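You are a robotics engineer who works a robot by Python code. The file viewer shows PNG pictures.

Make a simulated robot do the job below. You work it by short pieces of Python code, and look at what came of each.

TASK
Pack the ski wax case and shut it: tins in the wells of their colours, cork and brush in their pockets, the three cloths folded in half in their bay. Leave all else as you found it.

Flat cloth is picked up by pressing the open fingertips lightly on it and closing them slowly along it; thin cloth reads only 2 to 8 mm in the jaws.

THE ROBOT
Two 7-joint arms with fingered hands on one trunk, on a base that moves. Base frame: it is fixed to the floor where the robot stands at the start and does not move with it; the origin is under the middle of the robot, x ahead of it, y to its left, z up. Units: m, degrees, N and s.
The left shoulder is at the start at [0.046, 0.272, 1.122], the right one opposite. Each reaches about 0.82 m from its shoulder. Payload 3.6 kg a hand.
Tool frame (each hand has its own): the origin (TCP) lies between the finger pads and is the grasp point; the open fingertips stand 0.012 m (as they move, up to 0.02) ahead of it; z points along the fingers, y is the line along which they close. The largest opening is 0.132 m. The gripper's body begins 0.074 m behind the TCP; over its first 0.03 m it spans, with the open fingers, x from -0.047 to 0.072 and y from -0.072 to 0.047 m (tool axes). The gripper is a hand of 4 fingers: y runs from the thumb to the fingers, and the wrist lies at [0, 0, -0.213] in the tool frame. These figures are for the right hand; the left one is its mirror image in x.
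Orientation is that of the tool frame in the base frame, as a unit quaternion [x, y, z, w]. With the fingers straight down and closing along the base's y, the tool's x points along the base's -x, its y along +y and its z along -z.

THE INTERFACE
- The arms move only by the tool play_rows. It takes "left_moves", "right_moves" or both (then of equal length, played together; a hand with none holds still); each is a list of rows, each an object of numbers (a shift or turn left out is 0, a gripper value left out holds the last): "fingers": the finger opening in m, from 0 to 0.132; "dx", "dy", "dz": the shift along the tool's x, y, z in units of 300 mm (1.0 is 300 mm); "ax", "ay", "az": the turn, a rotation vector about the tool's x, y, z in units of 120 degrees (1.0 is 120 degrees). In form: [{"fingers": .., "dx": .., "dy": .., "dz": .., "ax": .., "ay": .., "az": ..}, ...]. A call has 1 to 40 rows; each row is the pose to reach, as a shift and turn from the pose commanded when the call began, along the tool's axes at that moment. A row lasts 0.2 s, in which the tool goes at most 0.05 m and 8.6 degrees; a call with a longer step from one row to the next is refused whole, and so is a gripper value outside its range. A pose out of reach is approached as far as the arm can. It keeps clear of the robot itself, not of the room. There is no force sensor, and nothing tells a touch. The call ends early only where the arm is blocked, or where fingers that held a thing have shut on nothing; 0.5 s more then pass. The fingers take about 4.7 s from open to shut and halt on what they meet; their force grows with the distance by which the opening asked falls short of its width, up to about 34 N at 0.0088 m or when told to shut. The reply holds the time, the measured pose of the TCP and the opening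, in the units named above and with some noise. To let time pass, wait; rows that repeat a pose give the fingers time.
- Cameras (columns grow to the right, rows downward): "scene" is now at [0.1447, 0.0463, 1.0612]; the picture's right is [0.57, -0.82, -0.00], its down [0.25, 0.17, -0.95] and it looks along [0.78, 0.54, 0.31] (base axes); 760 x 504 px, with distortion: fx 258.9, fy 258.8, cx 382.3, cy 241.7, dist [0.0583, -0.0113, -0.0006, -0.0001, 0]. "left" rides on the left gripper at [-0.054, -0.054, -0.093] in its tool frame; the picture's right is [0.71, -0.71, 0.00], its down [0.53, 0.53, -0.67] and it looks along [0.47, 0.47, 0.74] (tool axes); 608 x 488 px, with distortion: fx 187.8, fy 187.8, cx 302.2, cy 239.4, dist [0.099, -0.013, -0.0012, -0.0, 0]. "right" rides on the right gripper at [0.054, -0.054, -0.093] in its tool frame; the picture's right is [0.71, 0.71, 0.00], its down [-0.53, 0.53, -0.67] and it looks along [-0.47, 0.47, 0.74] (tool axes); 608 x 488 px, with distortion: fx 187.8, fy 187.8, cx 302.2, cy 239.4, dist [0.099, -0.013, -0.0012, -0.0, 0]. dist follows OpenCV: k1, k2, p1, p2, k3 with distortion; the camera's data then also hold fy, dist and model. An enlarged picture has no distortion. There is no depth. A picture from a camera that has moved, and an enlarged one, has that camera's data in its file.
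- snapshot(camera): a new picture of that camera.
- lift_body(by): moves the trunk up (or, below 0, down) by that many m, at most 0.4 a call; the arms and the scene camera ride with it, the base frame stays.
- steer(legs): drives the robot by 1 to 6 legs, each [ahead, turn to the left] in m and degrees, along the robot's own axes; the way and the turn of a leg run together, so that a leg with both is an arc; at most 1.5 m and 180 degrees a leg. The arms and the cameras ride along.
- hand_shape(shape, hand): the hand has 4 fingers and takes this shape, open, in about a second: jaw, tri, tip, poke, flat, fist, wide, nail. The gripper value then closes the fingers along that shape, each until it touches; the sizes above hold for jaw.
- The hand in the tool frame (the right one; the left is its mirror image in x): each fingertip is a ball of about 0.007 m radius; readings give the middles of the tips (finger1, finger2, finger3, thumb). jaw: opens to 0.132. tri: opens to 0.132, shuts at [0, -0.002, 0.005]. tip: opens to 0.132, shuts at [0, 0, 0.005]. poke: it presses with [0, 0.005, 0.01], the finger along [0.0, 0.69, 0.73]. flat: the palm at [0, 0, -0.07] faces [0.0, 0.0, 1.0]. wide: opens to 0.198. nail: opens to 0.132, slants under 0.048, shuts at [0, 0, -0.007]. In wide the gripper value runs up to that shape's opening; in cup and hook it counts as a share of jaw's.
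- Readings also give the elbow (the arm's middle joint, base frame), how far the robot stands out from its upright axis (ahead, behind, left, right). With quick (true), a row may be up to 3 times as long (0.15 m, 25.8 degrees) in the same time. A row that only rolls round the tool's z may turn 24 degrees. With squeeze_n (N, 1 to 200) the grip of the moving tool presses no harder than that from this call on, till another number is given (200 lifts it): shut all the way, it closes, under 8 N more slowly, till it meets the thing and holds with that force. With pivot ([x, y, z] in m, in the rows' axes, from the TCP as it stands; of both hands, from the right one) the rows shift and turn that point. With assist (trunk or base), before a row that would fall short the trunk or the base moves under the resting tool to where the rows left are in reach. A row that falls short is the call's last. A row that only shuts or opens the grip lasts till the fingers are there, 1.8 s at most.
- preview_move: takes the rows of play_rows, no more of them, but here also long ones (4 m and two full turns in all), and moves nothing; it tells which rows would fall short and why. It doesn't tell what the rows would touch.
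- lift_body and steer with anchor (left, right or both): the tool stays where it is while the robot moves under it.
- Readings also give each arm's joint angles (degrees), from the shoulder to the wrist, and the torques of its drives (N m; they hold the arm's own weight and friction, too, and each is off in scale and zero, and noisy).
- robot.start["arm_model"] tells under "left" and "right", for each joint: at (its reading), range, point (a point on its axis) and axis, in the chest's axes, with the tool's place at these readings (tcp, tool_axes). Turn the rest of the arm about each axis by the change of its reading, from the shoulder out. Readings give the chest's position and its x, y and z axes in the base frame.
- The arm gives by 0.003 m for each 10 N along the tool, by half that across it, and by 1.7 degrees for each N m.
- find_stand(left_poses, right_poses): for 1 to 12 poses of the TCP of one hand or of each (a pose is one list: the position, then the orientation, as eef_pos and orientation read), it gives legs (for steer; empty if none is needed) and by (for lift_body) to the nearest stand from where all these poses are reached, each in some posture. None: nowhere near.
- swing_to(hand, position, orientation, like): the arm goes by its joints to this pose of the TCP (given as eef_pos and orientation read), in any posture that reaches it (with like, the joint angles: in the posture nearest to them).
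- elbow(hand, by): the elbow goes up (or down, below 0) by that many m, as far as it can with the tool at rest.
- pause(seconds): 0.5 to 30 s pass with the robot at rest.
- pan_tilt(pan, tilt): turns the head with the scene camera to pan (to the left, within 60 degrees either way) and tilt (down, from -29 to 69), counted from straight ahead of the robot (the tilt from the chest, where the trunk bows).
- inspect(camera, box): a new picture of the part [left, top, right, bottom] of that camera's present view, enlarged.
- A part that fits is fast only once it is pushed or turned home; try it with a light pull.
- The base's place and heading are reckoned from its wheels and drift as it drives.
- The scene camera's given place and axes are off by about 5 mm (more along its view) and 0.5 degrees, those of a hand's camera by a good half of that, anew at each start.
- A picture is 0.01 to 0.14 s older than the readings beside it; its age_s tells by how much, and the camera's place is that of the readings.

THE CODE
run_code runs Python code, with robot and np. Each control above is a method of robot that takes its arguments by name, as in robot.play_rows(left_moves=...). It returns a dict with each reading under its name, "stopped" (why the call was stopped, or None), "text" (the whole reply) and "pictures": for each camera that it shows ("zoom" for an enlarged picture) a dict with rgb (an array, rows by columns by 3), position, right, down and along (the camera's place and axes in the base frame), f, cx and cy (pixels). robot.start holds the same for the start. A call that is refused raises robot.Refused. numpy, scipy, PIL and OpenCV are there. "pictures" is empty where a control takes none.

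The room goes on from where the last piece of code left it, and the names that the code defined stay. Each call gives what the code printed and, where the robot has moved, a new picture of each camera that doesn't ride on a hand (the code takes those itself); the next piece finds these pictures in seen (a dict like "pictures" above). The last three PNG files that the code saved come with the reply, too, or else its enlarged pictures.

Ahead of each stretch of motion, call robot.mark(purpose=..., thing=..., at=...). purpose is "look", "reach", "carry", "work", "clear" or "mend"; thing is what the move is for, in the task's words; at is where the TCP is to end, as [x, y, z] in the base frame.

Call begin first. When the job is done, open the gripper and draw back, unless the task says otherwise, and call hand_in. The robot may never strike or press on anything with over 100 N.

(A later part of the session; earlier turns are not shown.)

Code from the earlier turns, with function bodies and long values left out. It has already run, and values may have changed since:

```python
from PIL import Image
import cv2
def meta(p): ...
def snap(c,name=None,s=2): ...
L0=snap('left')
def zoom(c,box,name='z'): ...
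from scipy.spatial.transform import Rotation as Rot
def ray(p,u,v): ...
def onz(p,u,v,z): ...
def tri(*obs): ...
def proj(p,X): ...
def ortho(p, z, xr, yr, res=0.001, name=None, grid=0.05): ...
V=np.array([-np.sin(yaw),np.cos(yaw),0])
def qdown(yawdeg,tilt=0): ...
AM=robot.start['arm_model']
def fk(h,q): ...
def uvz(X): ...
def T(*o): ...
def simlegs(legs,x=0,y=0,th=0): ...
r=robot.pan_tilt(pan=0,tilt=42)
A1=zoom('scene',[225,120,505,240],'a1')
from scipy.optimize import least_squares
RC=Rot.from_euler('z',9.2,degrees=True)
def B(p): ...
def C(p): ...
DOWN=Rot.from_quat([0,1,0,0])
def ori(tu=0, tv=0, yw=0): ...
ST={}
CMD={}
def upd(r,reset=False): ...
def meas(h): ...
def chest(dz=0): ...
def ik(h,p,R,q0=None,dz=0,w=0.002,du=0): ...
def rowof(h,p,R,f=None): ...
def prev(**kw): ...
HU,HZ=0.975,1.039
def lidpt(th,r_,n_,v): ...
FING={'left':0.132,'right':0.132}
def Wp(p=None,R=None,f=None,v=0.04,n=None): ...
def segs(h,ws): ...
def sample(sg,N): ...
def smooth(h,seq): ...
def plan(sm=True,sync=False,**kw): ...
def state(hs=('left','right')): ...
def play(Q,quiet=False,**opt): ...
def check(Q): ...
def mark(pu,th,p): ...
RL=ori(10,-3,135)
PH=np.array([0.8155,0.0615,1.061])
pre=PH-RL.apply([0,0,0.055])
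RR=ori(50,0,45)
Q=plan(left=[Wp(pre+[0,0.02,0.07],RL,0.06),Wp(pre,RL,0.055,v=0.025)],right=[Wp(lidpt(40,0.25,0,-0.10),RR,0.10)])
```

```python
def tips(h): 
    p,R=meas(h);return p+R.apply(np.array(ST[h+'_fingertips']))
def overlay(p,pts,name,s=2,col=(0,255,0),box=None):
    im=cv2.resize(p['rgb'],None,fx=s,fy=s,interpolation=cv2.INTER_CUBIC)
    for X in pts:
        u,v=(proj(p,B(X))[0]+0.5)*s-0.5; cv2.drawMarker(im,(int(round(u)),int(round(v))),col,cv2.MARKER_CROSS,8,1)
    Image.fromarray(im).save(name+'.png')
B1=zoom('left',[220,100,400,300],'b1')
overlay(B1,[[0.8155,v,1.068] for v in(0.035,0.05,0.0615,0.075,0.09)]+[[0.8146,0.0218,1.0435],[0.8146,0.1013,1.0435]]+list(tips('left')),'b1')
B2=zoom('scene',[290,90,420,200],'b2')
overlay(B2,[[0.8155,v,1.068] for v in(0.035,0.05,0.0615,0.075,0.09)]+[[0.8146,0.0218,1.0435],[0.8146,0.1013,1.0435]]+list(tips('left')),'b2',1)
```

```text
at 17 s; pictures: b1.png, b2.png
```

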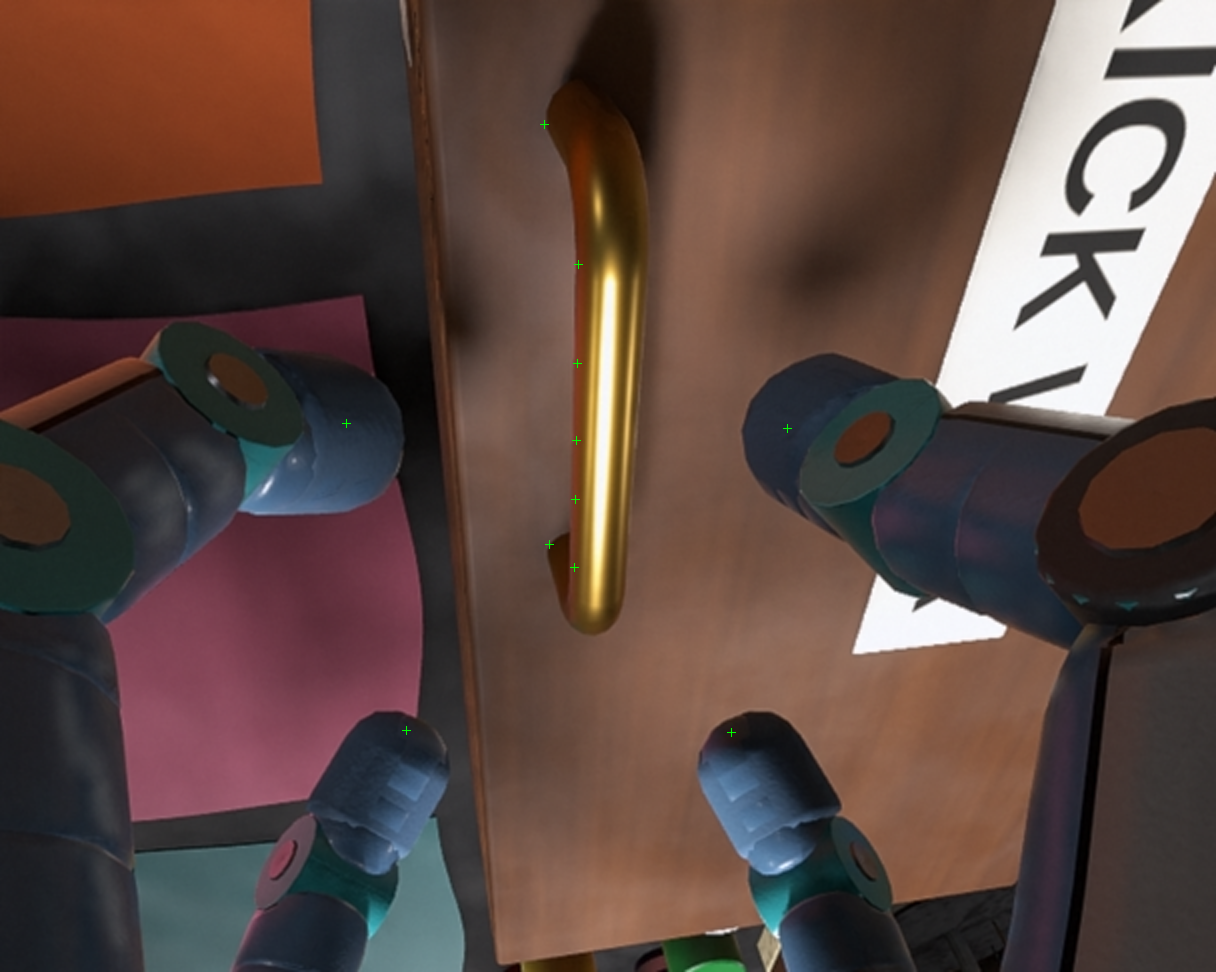

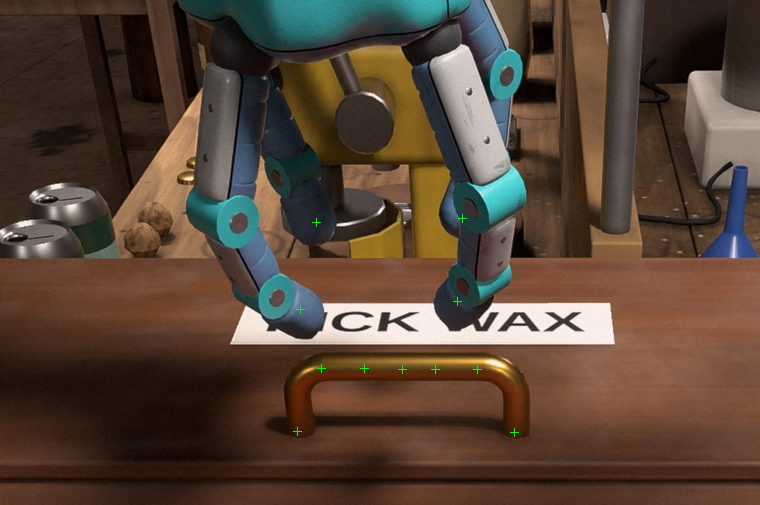

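```python
def grip(hs,f,sq=None,n=3):
    hs=[hs] if isinstance(hs,str) else hs
    opt={} if sq is None else dict(squeeze_n=sq)
    r=robot.play_rows(**{h+'_moves':[dict(fingers=f)]*n for h in hs},**opt);upd(r)
    for h in hs: FING[h]=f;print(h,'opening',ST[h+'_opening'],ST[h+'_fingertips'],r['stopped'])
    return r
PH=np.array([0.8185,0.0605,1.065])
mark('reach','handle of the lid',PH)
play(plan(left=[Wp(PH,RL,0.04,v=0.018)]))
grip('left',0,12,n=1)
HU,HZ=0.979,1.039
def hpose(th):
    bar=lidpt(th,HU-0.8195,1.068-HZ,0.0605);R=ori(10+7*th/40,-3,135)
    return bar+R.apply(RL.inv().apply(PH-np.array([0.8195,0.0605,1.068]))),R
mark('work','lid of the ski wax case',hpose(8)[0])
play(plan(left=[Wp(*hpose(t),v=0.008) for t in(4,8)]))
print(ST['left_joint torques'])
L4=snap('left');B2=zoom('scene',[225,90,505,240],'b2')
```

```text
left at [0.8184 0.0601 1.0664] err mm [-0.1 -0.4  1.4] deg 0.3 open 0.0387 q [89.0, 17.3, -100.7, 59.6, -83.7, 57.5, 105.1]
left opening 0.0098 [[-0.0067, -0.0002, 0.002], [-0.0003, 0.0054, 0.0037], [0.0063, 0.0006, 0.0026], [0.0002, -0.0069, 0.003]] None
left at [0.8263 0.061  1.0855] err mm [ 2.1  0.5 -1.4] deg 0.4 open 0.0096 q [90.9, 18.3, -100.2, 60.5, -83.6, 58.6, 105.3]
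[17.48, 3.83, 4.83, 0.48, 0.61, 0.44, -0.07]
at 22 s; pictures: scene, left.png, b2.png
```

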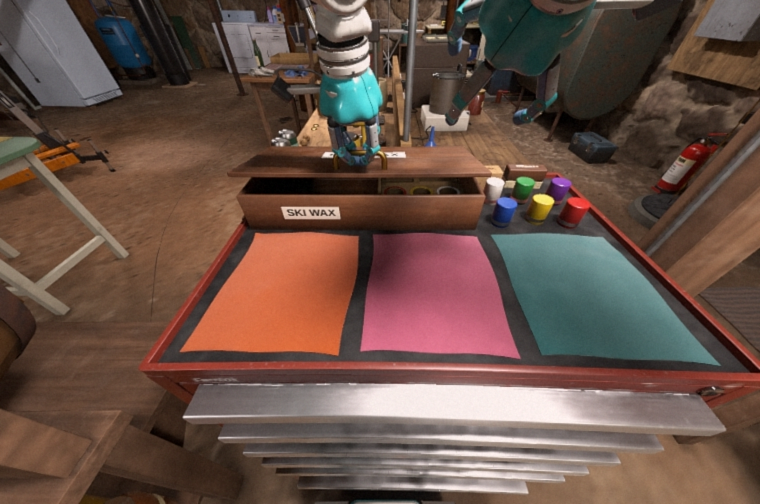

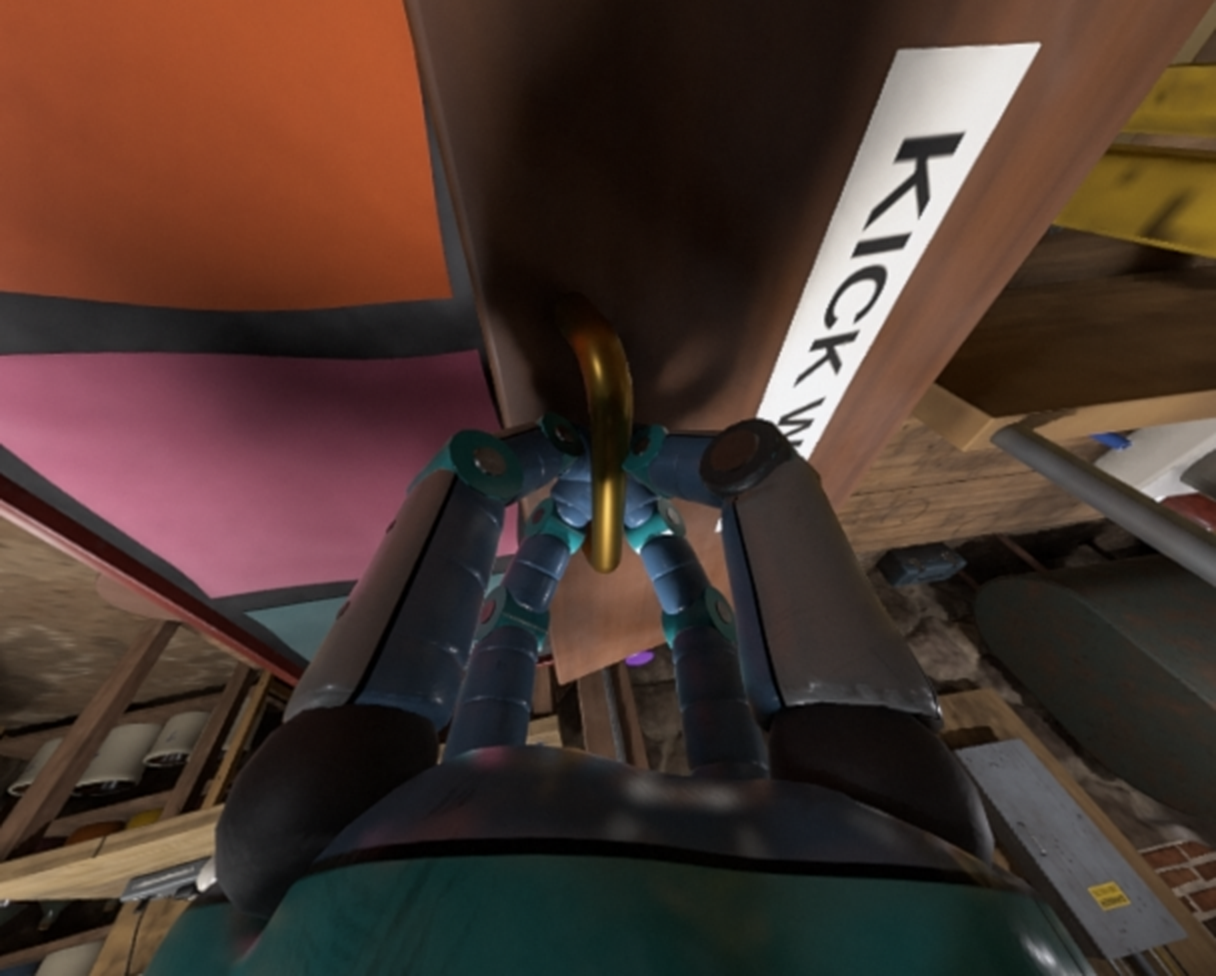

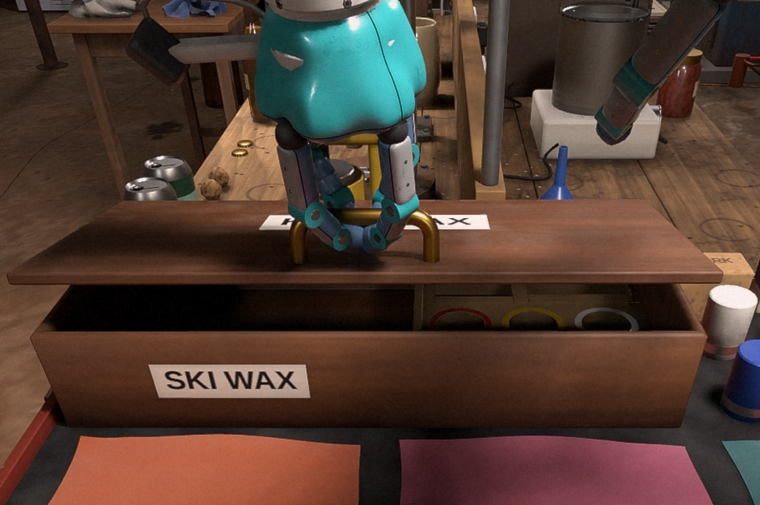

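```python
def hpose(th):
    bar=lidpt(th,HU-0.8195,1.068-HZ,0.0605);R=ori(np.interp(th,[0,8,36],[10,11.4,9]),-3,135)
    return bar+R.apply(RL.inv().apply(PH-np.array([0.8195,0.0605,1.068]))),R
Q=plan(left=[Wp(*hpose(t),v=0.014) for t in(15,22,29,36)])
if check(Q):
    mark('work','lid of the ski wax case',hpose(36)[0]);play(Q)
print(ST['left_joint torques'])
L4=snap('left');R4=snap('right');B2=zoom('scene',[205,60,525,240],'b2')
```

```text
preview(8): every row is in reach
left at [0.8673 0.0616 1.15  ] err mm [ 1.4  1.1 -3.2] deg 0.3 open 0.0077 q [93.9, 13.5, -94.2, 41.2, -75.8, 69.4, 89.5]
[21.3, 5.85, 4.71, -0.66, 0.41, 0.16, -0.11]
at 24 s; pictures: scene, left.png, right.png, b2.png
```

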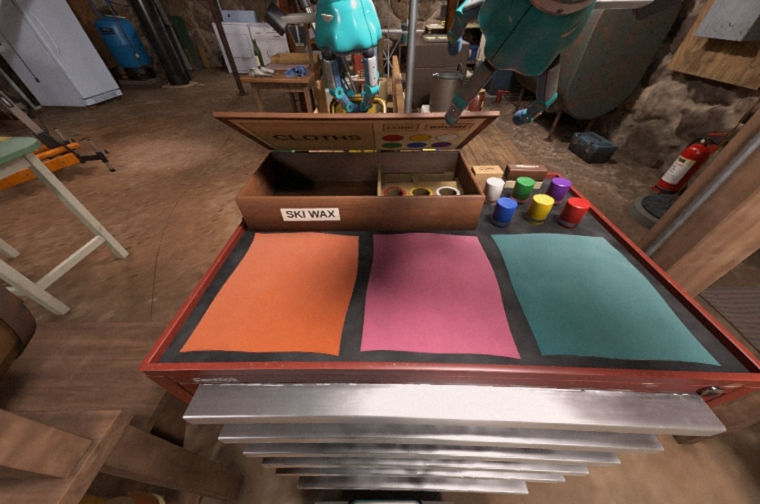

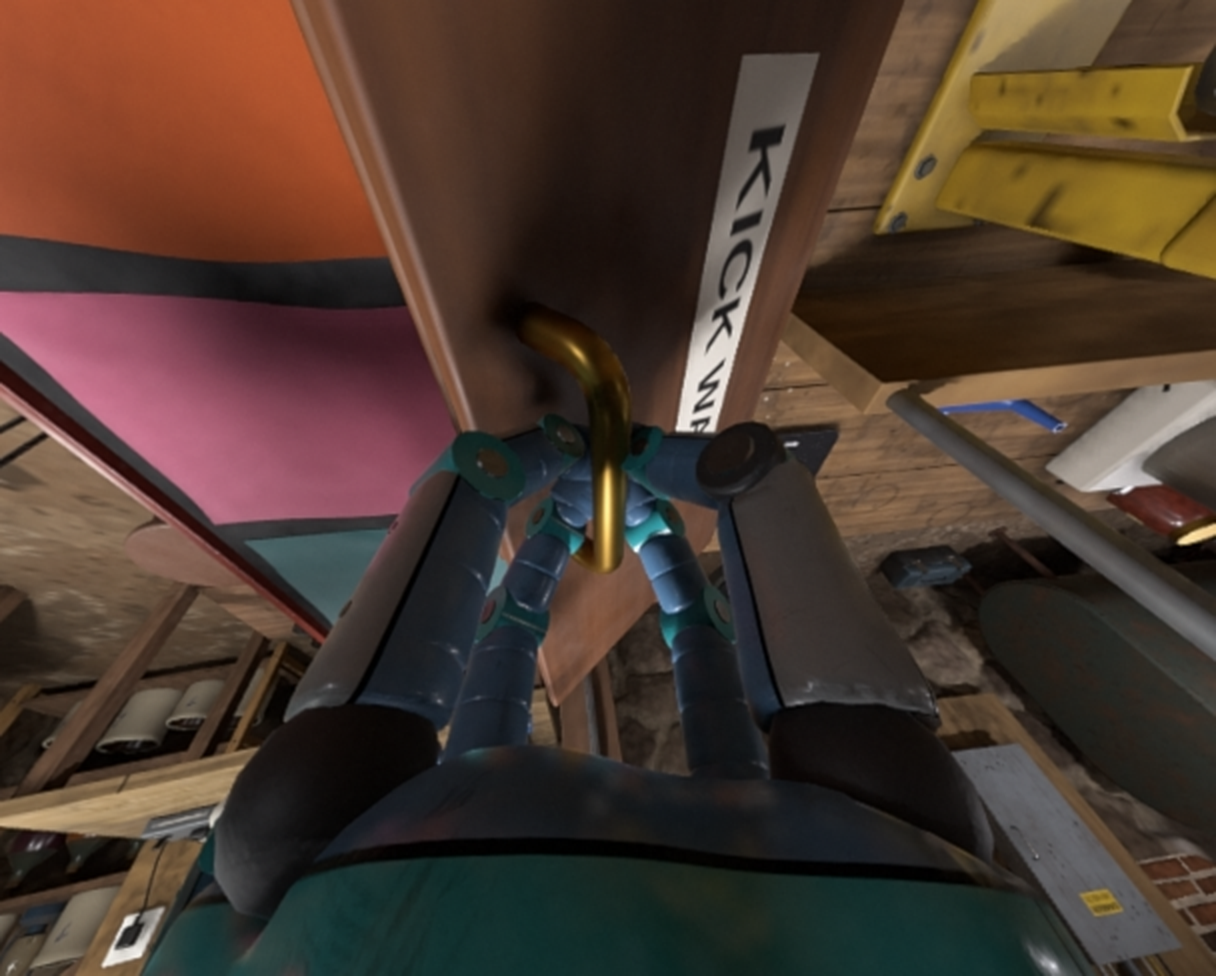

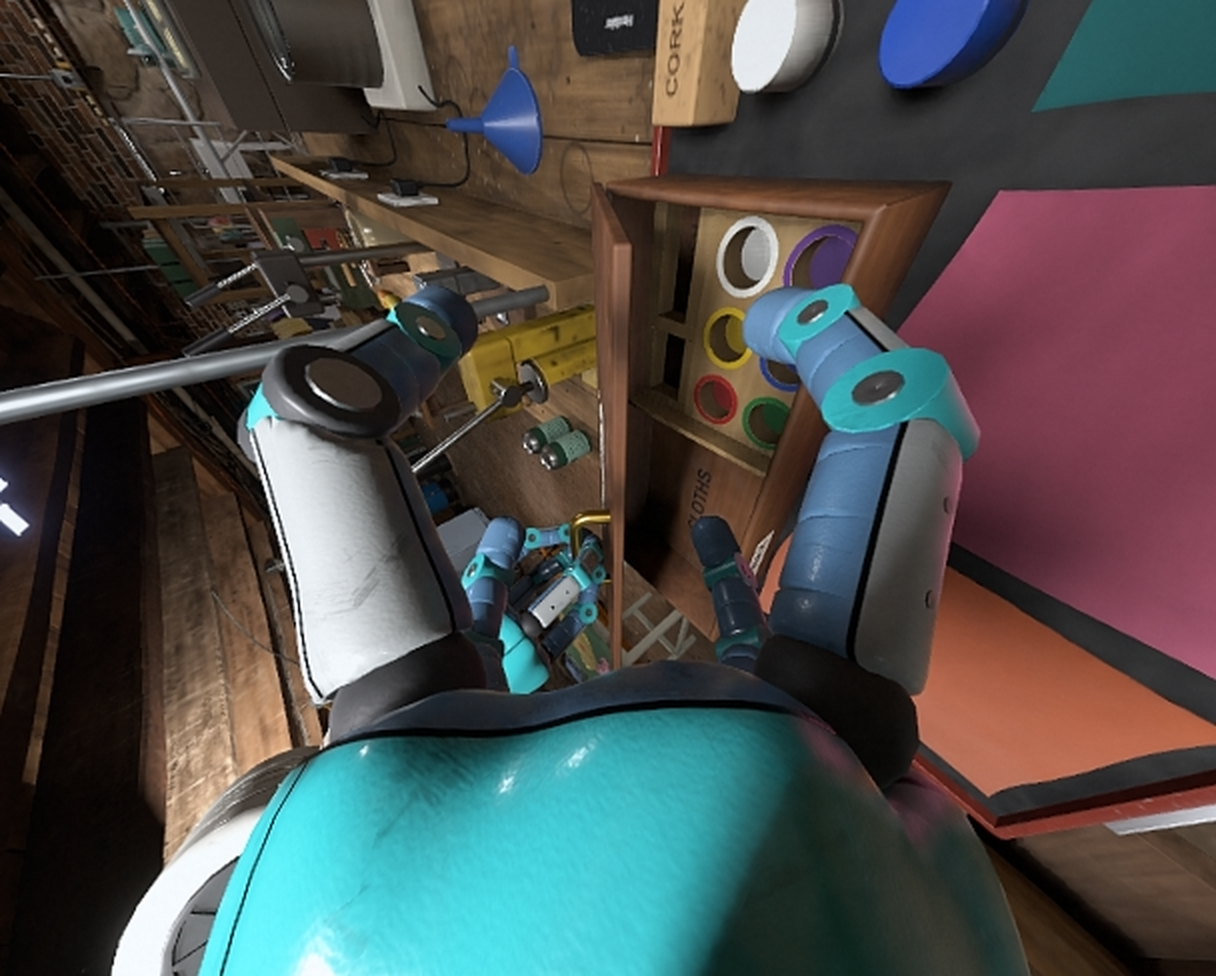

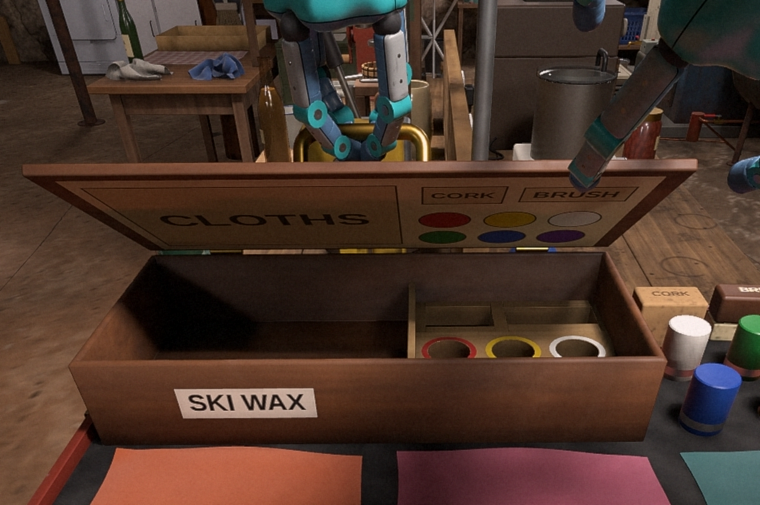

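```python
B3=zoom('right',[280,70,490,260],'b3');B4=zoom('scene',[420,95,520,240],'b4');B5=zoom('scene',[200,95,320,240],'b5')
```

```text
at 24 s; pictures: b3.png, b4.png, b5.png
```

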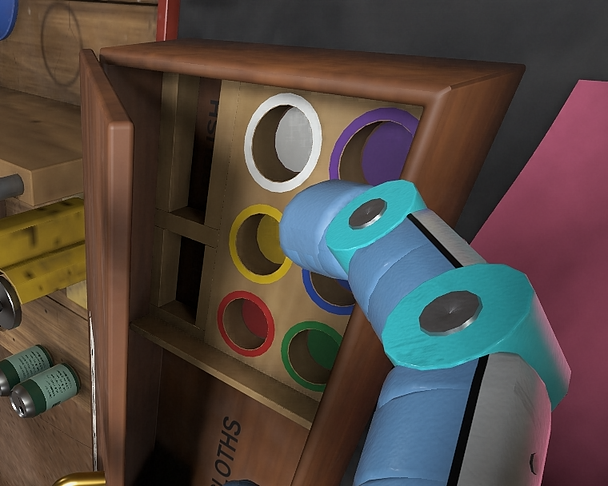

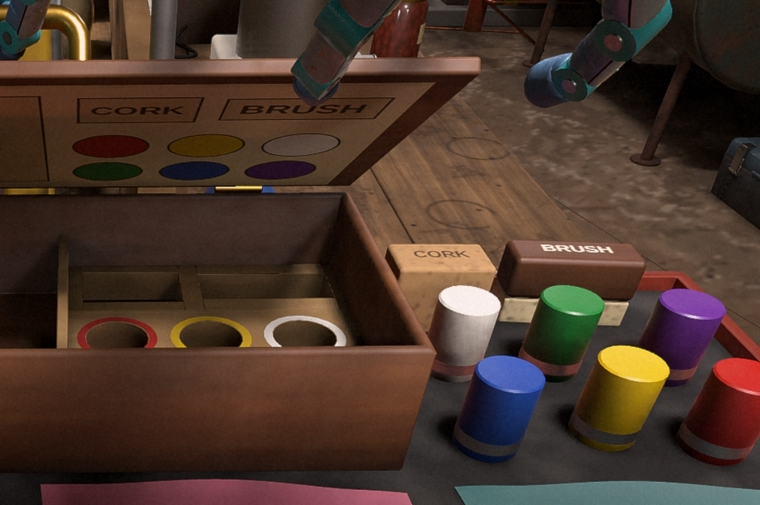

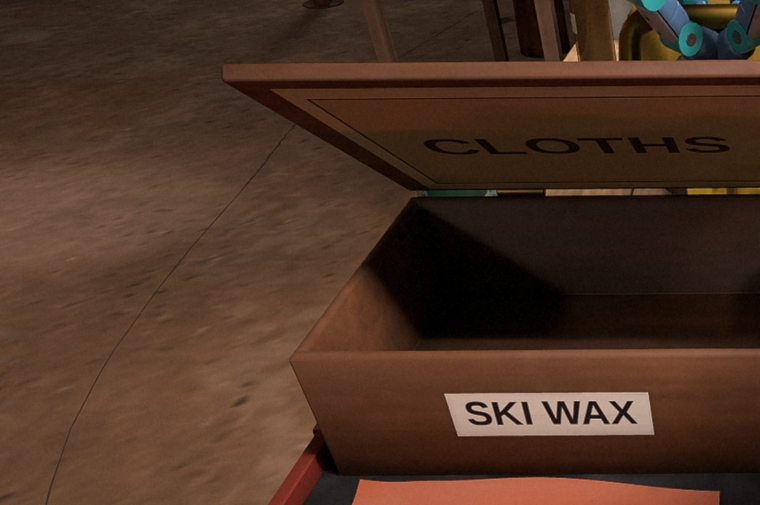

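```python
print('lid front R (mid thickness)',T((B4,480,66),(B3,121,123)))
print('lid back R inner',T((B4,349,185),(B3,93,50)))
print('case FR bot',T((B4,402,469),(B3,525,64)))
print('case FR top',T((B4,435,351),(B3,454,87)))
print('case BR top',T((B4,346,193),(B3,102,49)))
print('case FL bot',uvz(onz(B5,338,474,0.9625)),'before',uvz(onz(A1,72,384,0.9625)))
print('case FR bot',uvz(onz(B4,402,469,0.9625)),'before',uvz(onz(A1,680,386,0.9625)))
print('white well',T((B4,304,332),(B3,282,142)))
print('yellow well',T((B4,211,333),(B3,260,244)))
print('red well',T((B4,118,334),(B3,246,323)))
print('teal',T((B4,455,487),(R4,1031/2,111/2)))
```

```text
lid front R (mid thickness) (array([ 0.8308, -0.1445,  1.1489]), array([0.0002, 0.0002]))
lid back R inner (array([ 0.9759, -0.144 ,  1.0375]), array([0.0003, 0.0003]))
case FR bot (array([ 0.7924, -0.1468,  0.9623]), array([0.0001, 0.0001]))
case FR top (array([ 0.7906, -0.1453,  1.0347]), array([0.0009, 0.0009]))
case BR top (array([ 0.9757, -0.1435,  1.032 ]), array([0.0004, 0.0004]))
case FL bot [0.7863 0.2662 0.9625] before [0.7941 0.2645 0.9625]
case FR bot [ 0.792  -0.1467  0.9625] before [ 0.7936 -0.1471  0.9625]
white well (array([ 0.8788, -0.1075,  0.991 ]), array([0.0013, 0.0013]))
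yellow well (array([ 0.8786, -0.0537,  0.9909]), array([0.0005, 0.0005]))
red well (array([ 8.771e-01, -6.000e-04,  9.907e-01]), array([0.0009, 0.0009]))
teal (array([ 0.7769, -0.1694,  0.9633]), array([0.0002, 0.0002]))
at 24 s; pictures: none, as the robot has not moved
```

```python
HU,HZ=0.979,1.036
def edgepose(th,al=50,v=-0.10,g=0.035,clear=0.0,elow=None):
    ph=np.radians(th+al-90)
    if elow is None: elow=min(0.15,0.187-0.012-2*g*np.sin(ph))
    m=0.003-0.011-clear+g*np.cos(ph); e=elow+g*np.sin(ph)
    R=ori(al,0,45); return lidpt(th,e,m,v)-R.apply([0,0,0.005]),R
p,R=edgepose(36.3,clear=0.003)
Q=plan(right=[Wp(p-R.apply([0,0,0.06]),R,0.085,v=0.025),Wp(p,R,v=0.02)])
if check(Q):
    mark('reach','edge of the lid',p);play(Q)
R5=snap('right');B2=zoom('scene',[380,60,560,200],'b2')
overlay(B2,tips('right'),'b2',1)
```

```text
preview(8): every row is in reach
right at [ 0.8688 -0.0997  1.1475] err mm [-1.4  0.3  1.5] deg 0.2 open 0.0846 q [94.7, 35.9, -109.3, 94.5, -142.9, 56.4, 154.5]
at 27 s; pictures: scene, right.png, b2.png
```

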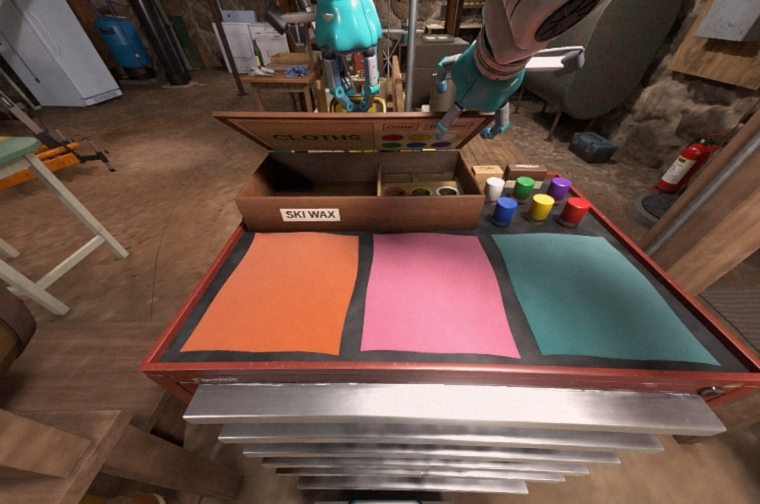

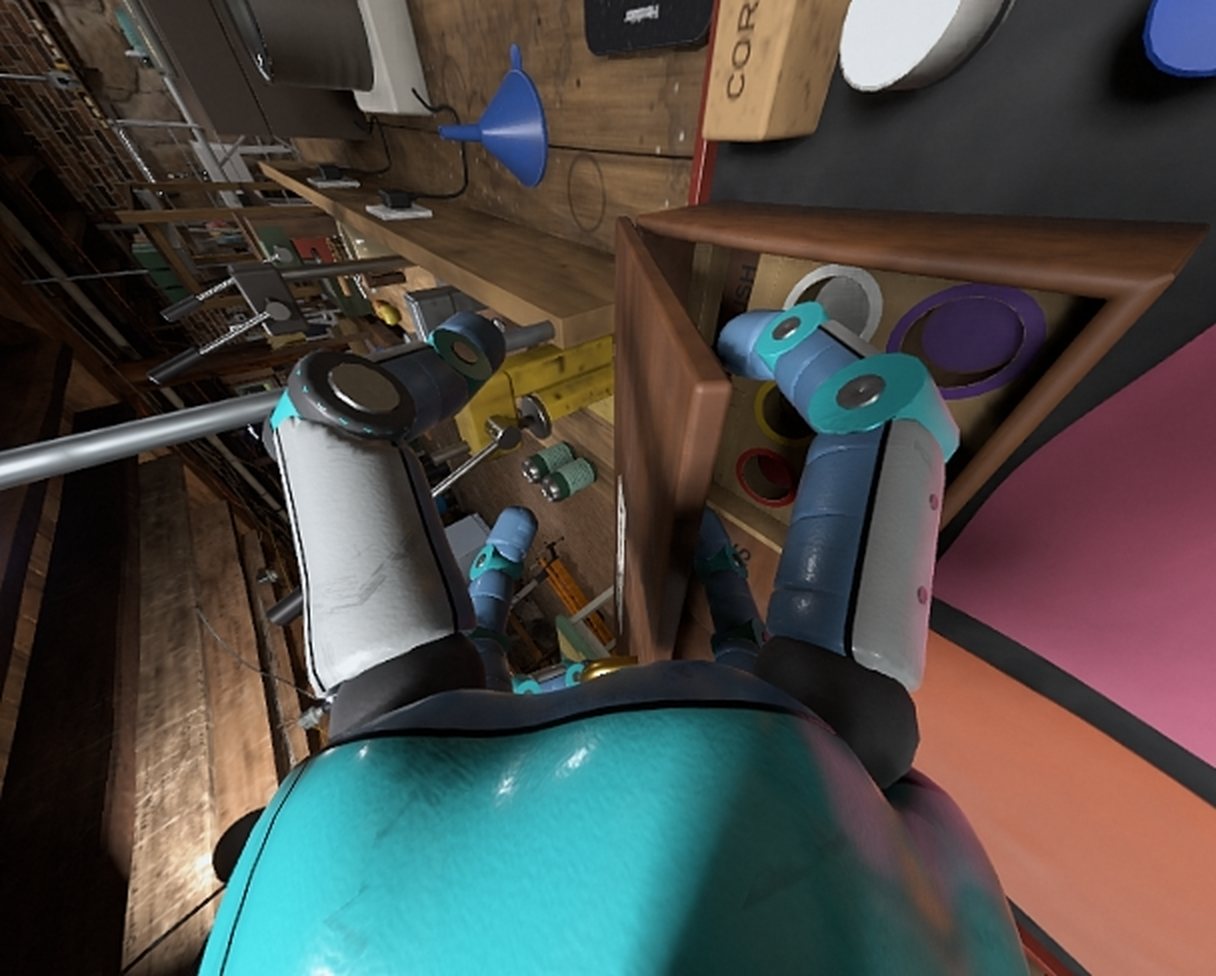

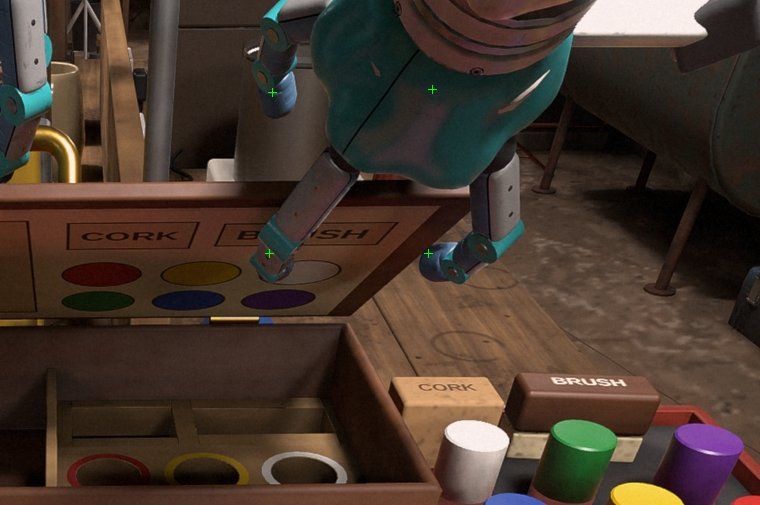

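```python
pL,RL=CMD['left'];pR,RR=edgepose(36.3,v=-0.09,clear=-0.002)
mark('clear','handle of the lid',pL-RL.apply([0,0,0.1]))
Q=plan(sync=True,left=[Wp(pL,RL,0.0,n=2),Wp(pL+[0.002,0,0.001],RL,0.034),Wp(pL+[0.002,0,0]-RL.apply([0,0,0.03]),v=0.015),Wp([0.835,0.10,1.25],ori(9,-3,135))],
       right=[Wp(pR,RR),Wp(),Wp(),Wp()])
if check(Q): play(Q)
R6=snap('right');B2=zoom('scene',[205,60,525,240],'b2')
print(ST['right_joint torques'])
```

```text
preview(15): every row is in reach
left at [0.8341 0.0995 1.2517] err mm [-0.9 -0.5  1.7] deg 0.3 open 0.0333 q [102.8, 30.2, -92.1, 64.3, -73.8, 74.4, 97.6]
right at [ 0.8721 -0.0897  1.1514] err mm [-1.1  0.3  1.4] deg 0.2 open 0.0854 q [95.7, 34.0, -109.8, 92.4, -141.1, 55.7, 154.1]
[15.01, 4.62, 5.09, -2.09, -0.65, 0.39, -0.04]
at 31 s; pictures: scene, right.png, b2.png
```

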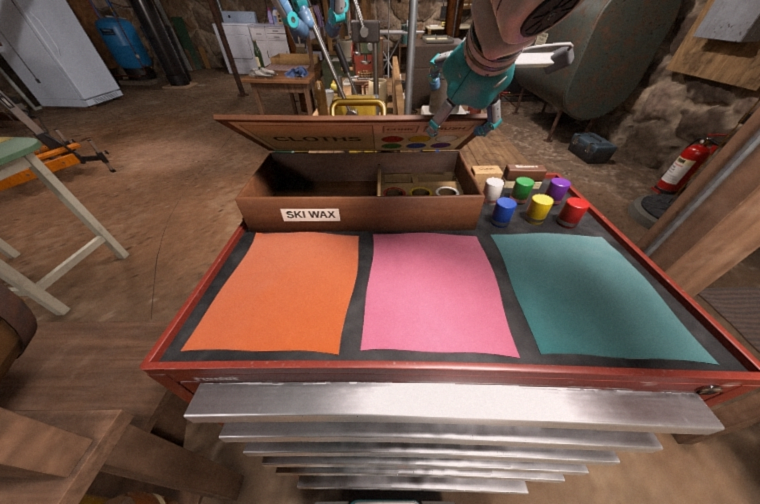

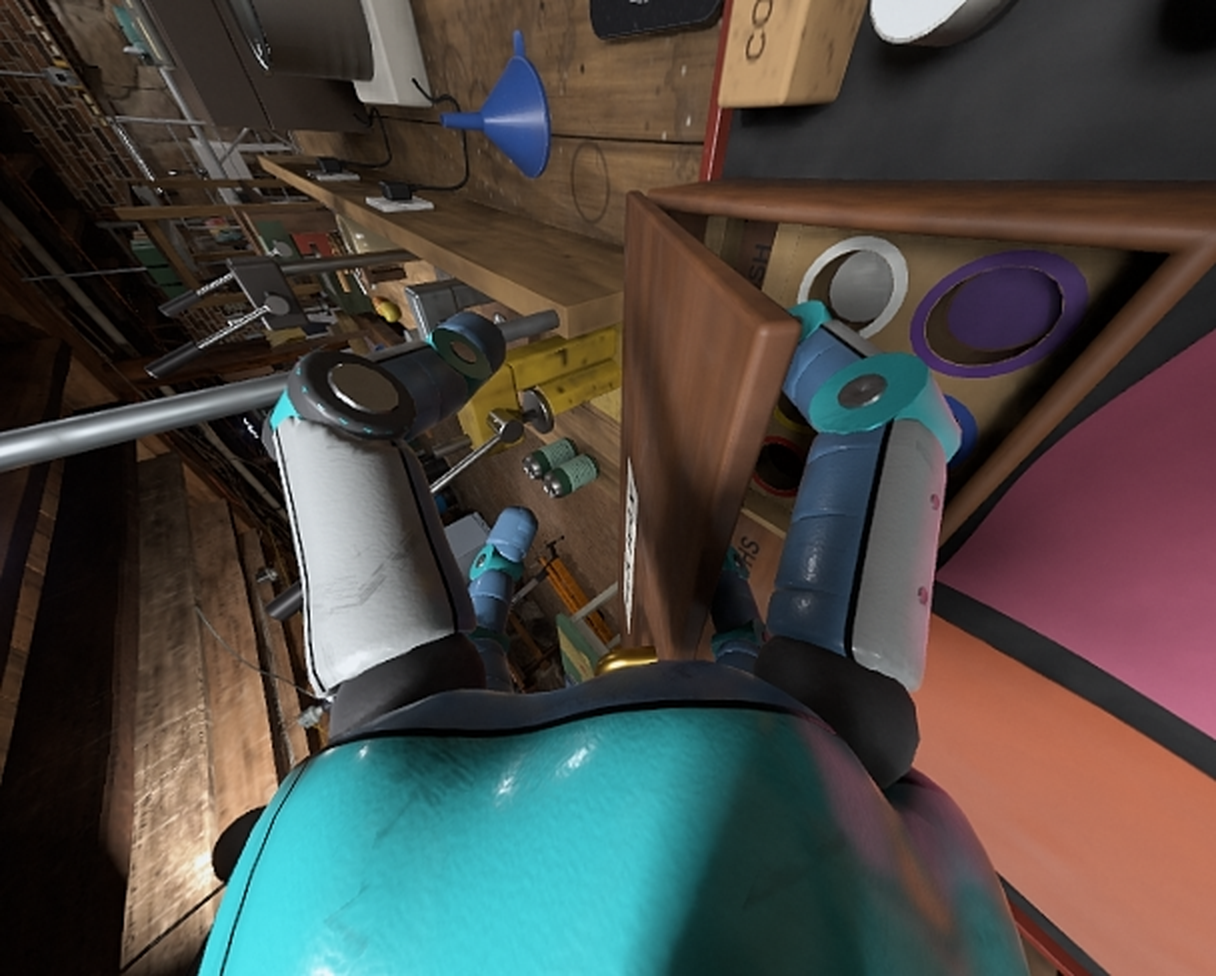

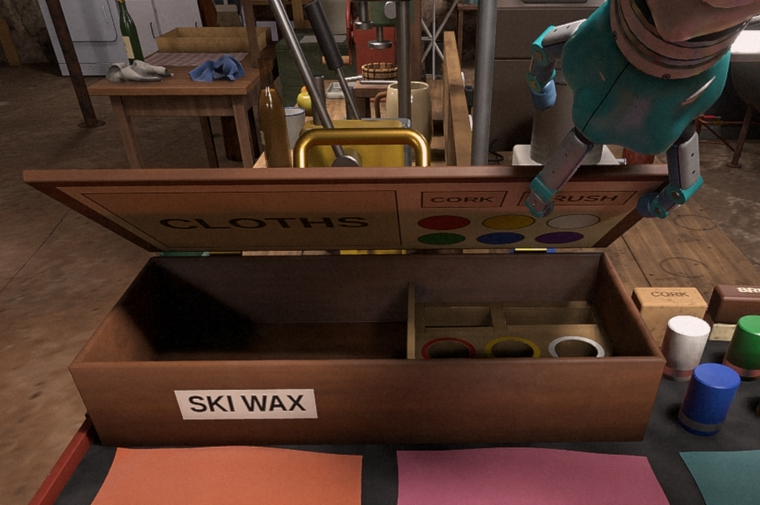

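```python
ws=[Wp(*edgepose(t,al=50,v=-0.09,clear=-0.005),v=0.016) for t in(45,55,65,75,85,92,98)]
Q=plan(right=ws,left=[Wp([0.77,0.17,1.23],ori(4,0,135),0.05),Wp([0.73,0.21,1.16],ori(0,0,135),0.06)])
if check(Q):
    mark('work','lid of the ski wax case',ws[-1]['p']);play(Q)
R7=snap('right');L7=snap('left');B2=zoom('scene',[205,60,525,240],'b2')
print(ST['right_joint torques'])
```

```text
preview(12): every row is in reach
right at [ 1.0087 -0.0898  1.1847] err mm [-2.1  0.2  3.7] deg 0.6 open 0.0854 q [91.9, 19.7, -104.5, 44.3, -112.8, 37.7, 112.6]
left at [0.7286 0.2097 1.162 ] err mm [-1.4 -0.3  2. ] deg 0.1 open 0.0586 q [96.2, 50.2, -99.5, 97.0, -77.5, 68.1, 106.2]
[14.3, 4.22, 2.47, -1.76, -0.01, -0.14, 0.15]
at 34 s; pictures: scene, right.png, left.png, b2.png
```

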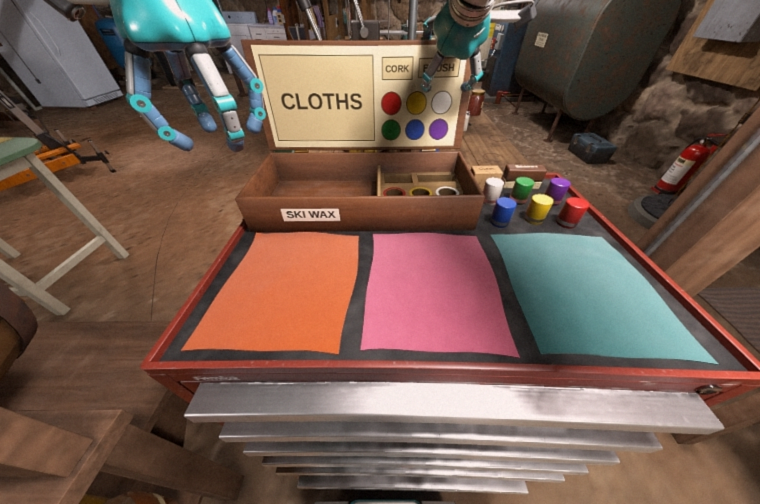

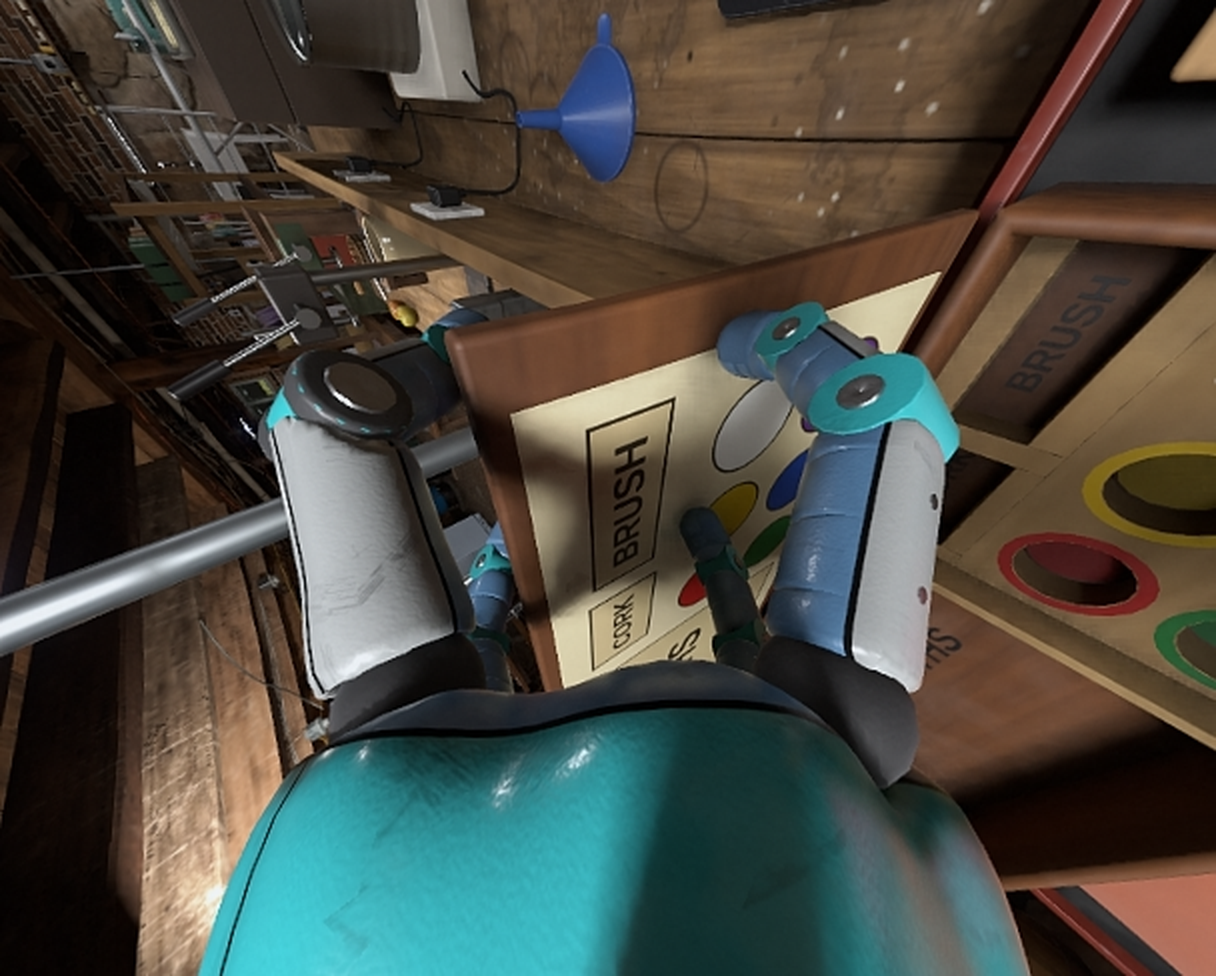

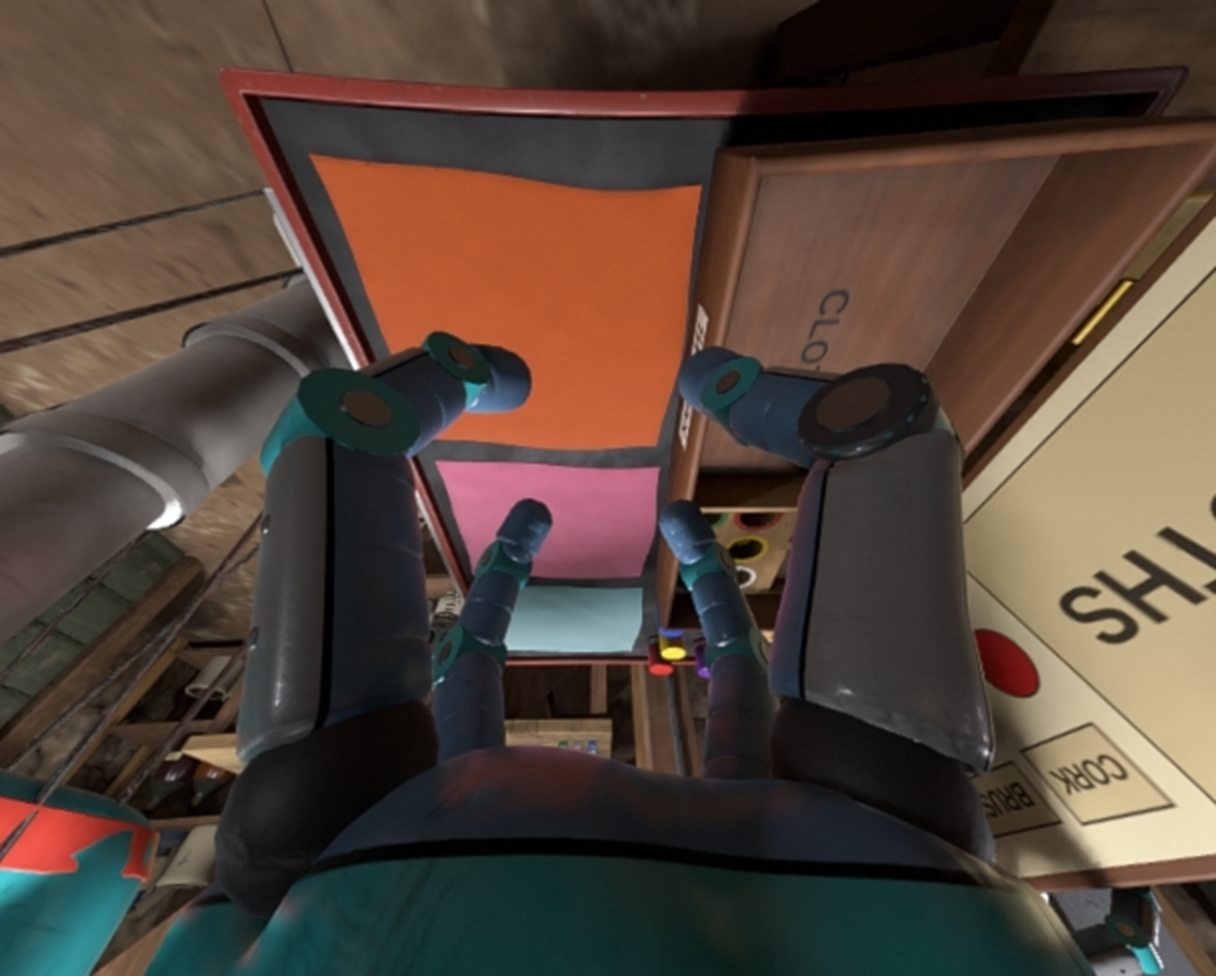

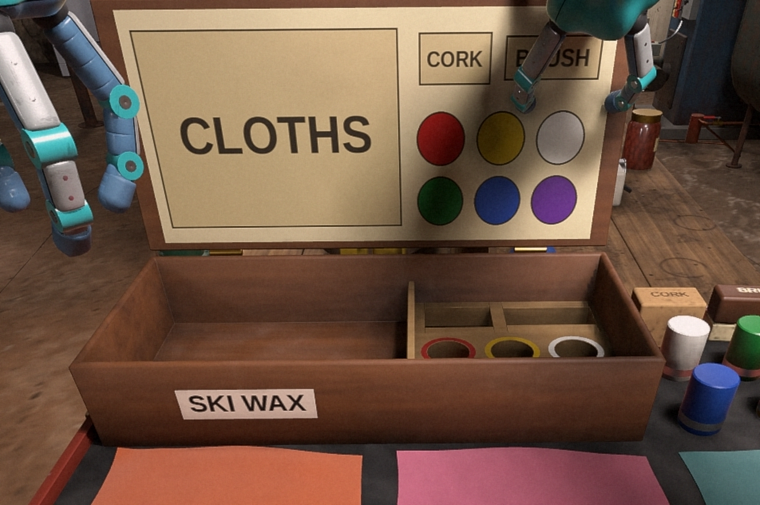

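```python
def onv(p,u,v,vv):
    d=ray(p,u,v);t=(vv-p['position']@V)/(d@V);return uvz(p['position']+t*d)
a=onv(R7,463/2,338/2,-0.1445);b=onv(R7,975/2,214/2,-0.1445);print(a,b,np.degrees(np.arctan2(a[2]-b[2],b[0]-a[0])))
print(tips('right'))
B3=zoom('right',[170,120,430,320],'b3');B4=zoom('left',[470,380,608,488],'b4');B5=zoom('scene',[400,0,520,110],'b5')
print(T((R7,512/2,414/2),(L7,1,1)))
```

```text
[ 0.9912 -0.1445  1.2237] [ 0.9722 -0.1445  1.0823] 97.65302719040754
[[ 0.99045968 -0.12415809  1.15529532]
 [ 0.99006393 -0.05507482  1.15536333]
 [ 1.03597866 -0.05563831  1.20710219]
 [ 1.03505261 -0.12536824  1.20732518]]
(array([0.9427, 0.0841, 1.2973]), array([0.2283, 0.2283]))
at 34 s; pictures: b3.png, b4.png, b5.png
```

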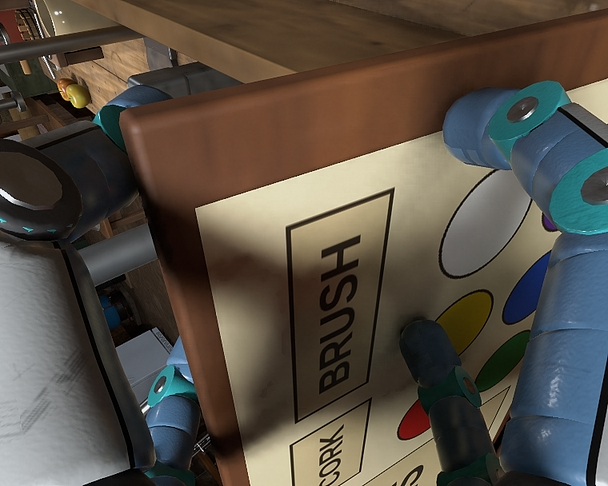

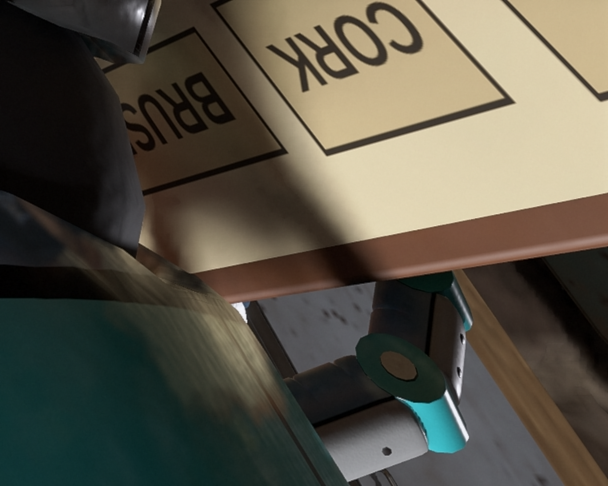

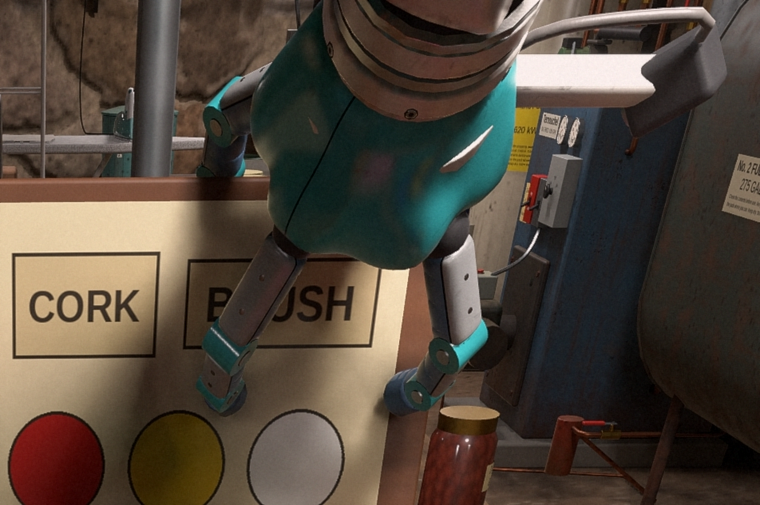

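```python
def toolcam(h):
    s=-1 if h=='left' else 1
    r_=np.array([0.7071,0.7071*s,0]);al=np.array([-0.4735*s,0.4735,0.7427]);dn=np.cross(al,r_)
    return dict(position=np.array([0.054*s,-0.054,-0.093]),right=r_,down=dn,along=al,f=187.8,fy=187.8,cx=302.2,cy=239.4,dist=L0['dist'])
TL,TR=toolcam('left'),toolcam('right')
p,R=meas('left');print(R.inv().apply(C(L7['position'])-p),R.inv().apply(C(L7['along'])),R.inv().apply(C(L7['right'])),TL['down'])
def hub(cam,u,v,w):
    d=ray(cam,u/2-0.25,v/2-0.25);t=(-w-cam['position'][1])/d[1];X=cam['position']+t*d;return np.round([abs(X[0]),X[2]],4)
for nm,cam,a,b in(('.132',TL,(312,397),(333,275)),('.099',TR,(880,387),(812,312)),('.085',TR,(858,391),(787,329)),('.0586',TL,(366,407),(460,356)),('.0098',TL,(487,460),(565,435))):
    for w in(0.008,0.0095): print(nm,w,hub(cam,*a,w),hub(cam,*b,w-0.001))
B4=zoom('scene',[110,0,280,160],'b4')
overlay(B4,tips('left'),'b4',1)
print(tips('left'))
```

```text
[-0.0532378  -0.05368756 -0.09186535] [0.47391245 0.47258518 0.74301136] [ 7.06507747e-01 -7.07789984e-01 -2.86670185e-04] [ 0.52516317  0.52516317 -0.6696237 ]
.132 0.008 [ 0.0622 -0.0473] [ 0.0728 -0.0188]
.132 0.0095 [ 0.0619 -0.0488] [ 0.0722 -0.0211]
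.099 0.008 [ 0.0617 -0.044 ] [ 0.0633 -0.0155]
.099 0.0095 [ 0.0615 -0.0456] [ 0.063  -0.0179]
.085 0.008 [ 0.0597 -0.0424] [ 0.0587 -0.0148]
.085 0.0095 [ 0.0595 -0.0441] [ 0.0586 -0.0173]
.0586 0.008 [ 0.0572 -0.0438] [ 0.0508 -0.0143]
.0586 0.0095 [ 0.0571 -0.0454] [ 0.0509 -0.0168]
.0098 0.008 [ 0.0383 -0.0394] [ 0.0215 -0.0137]
.0098 0.0095 [ 0.0388 -0.0412] [ 0.0225 -0.0162]
[[0.70305549 0.23522033 1.15672216]
 [0.70303255 0.1836721  1.15673037]
 [0.75479335 0.18343795 1.15637705]
 [0.75474472 0.23590535 1.15637042]]
at 34 s; pictures: b4.png
```

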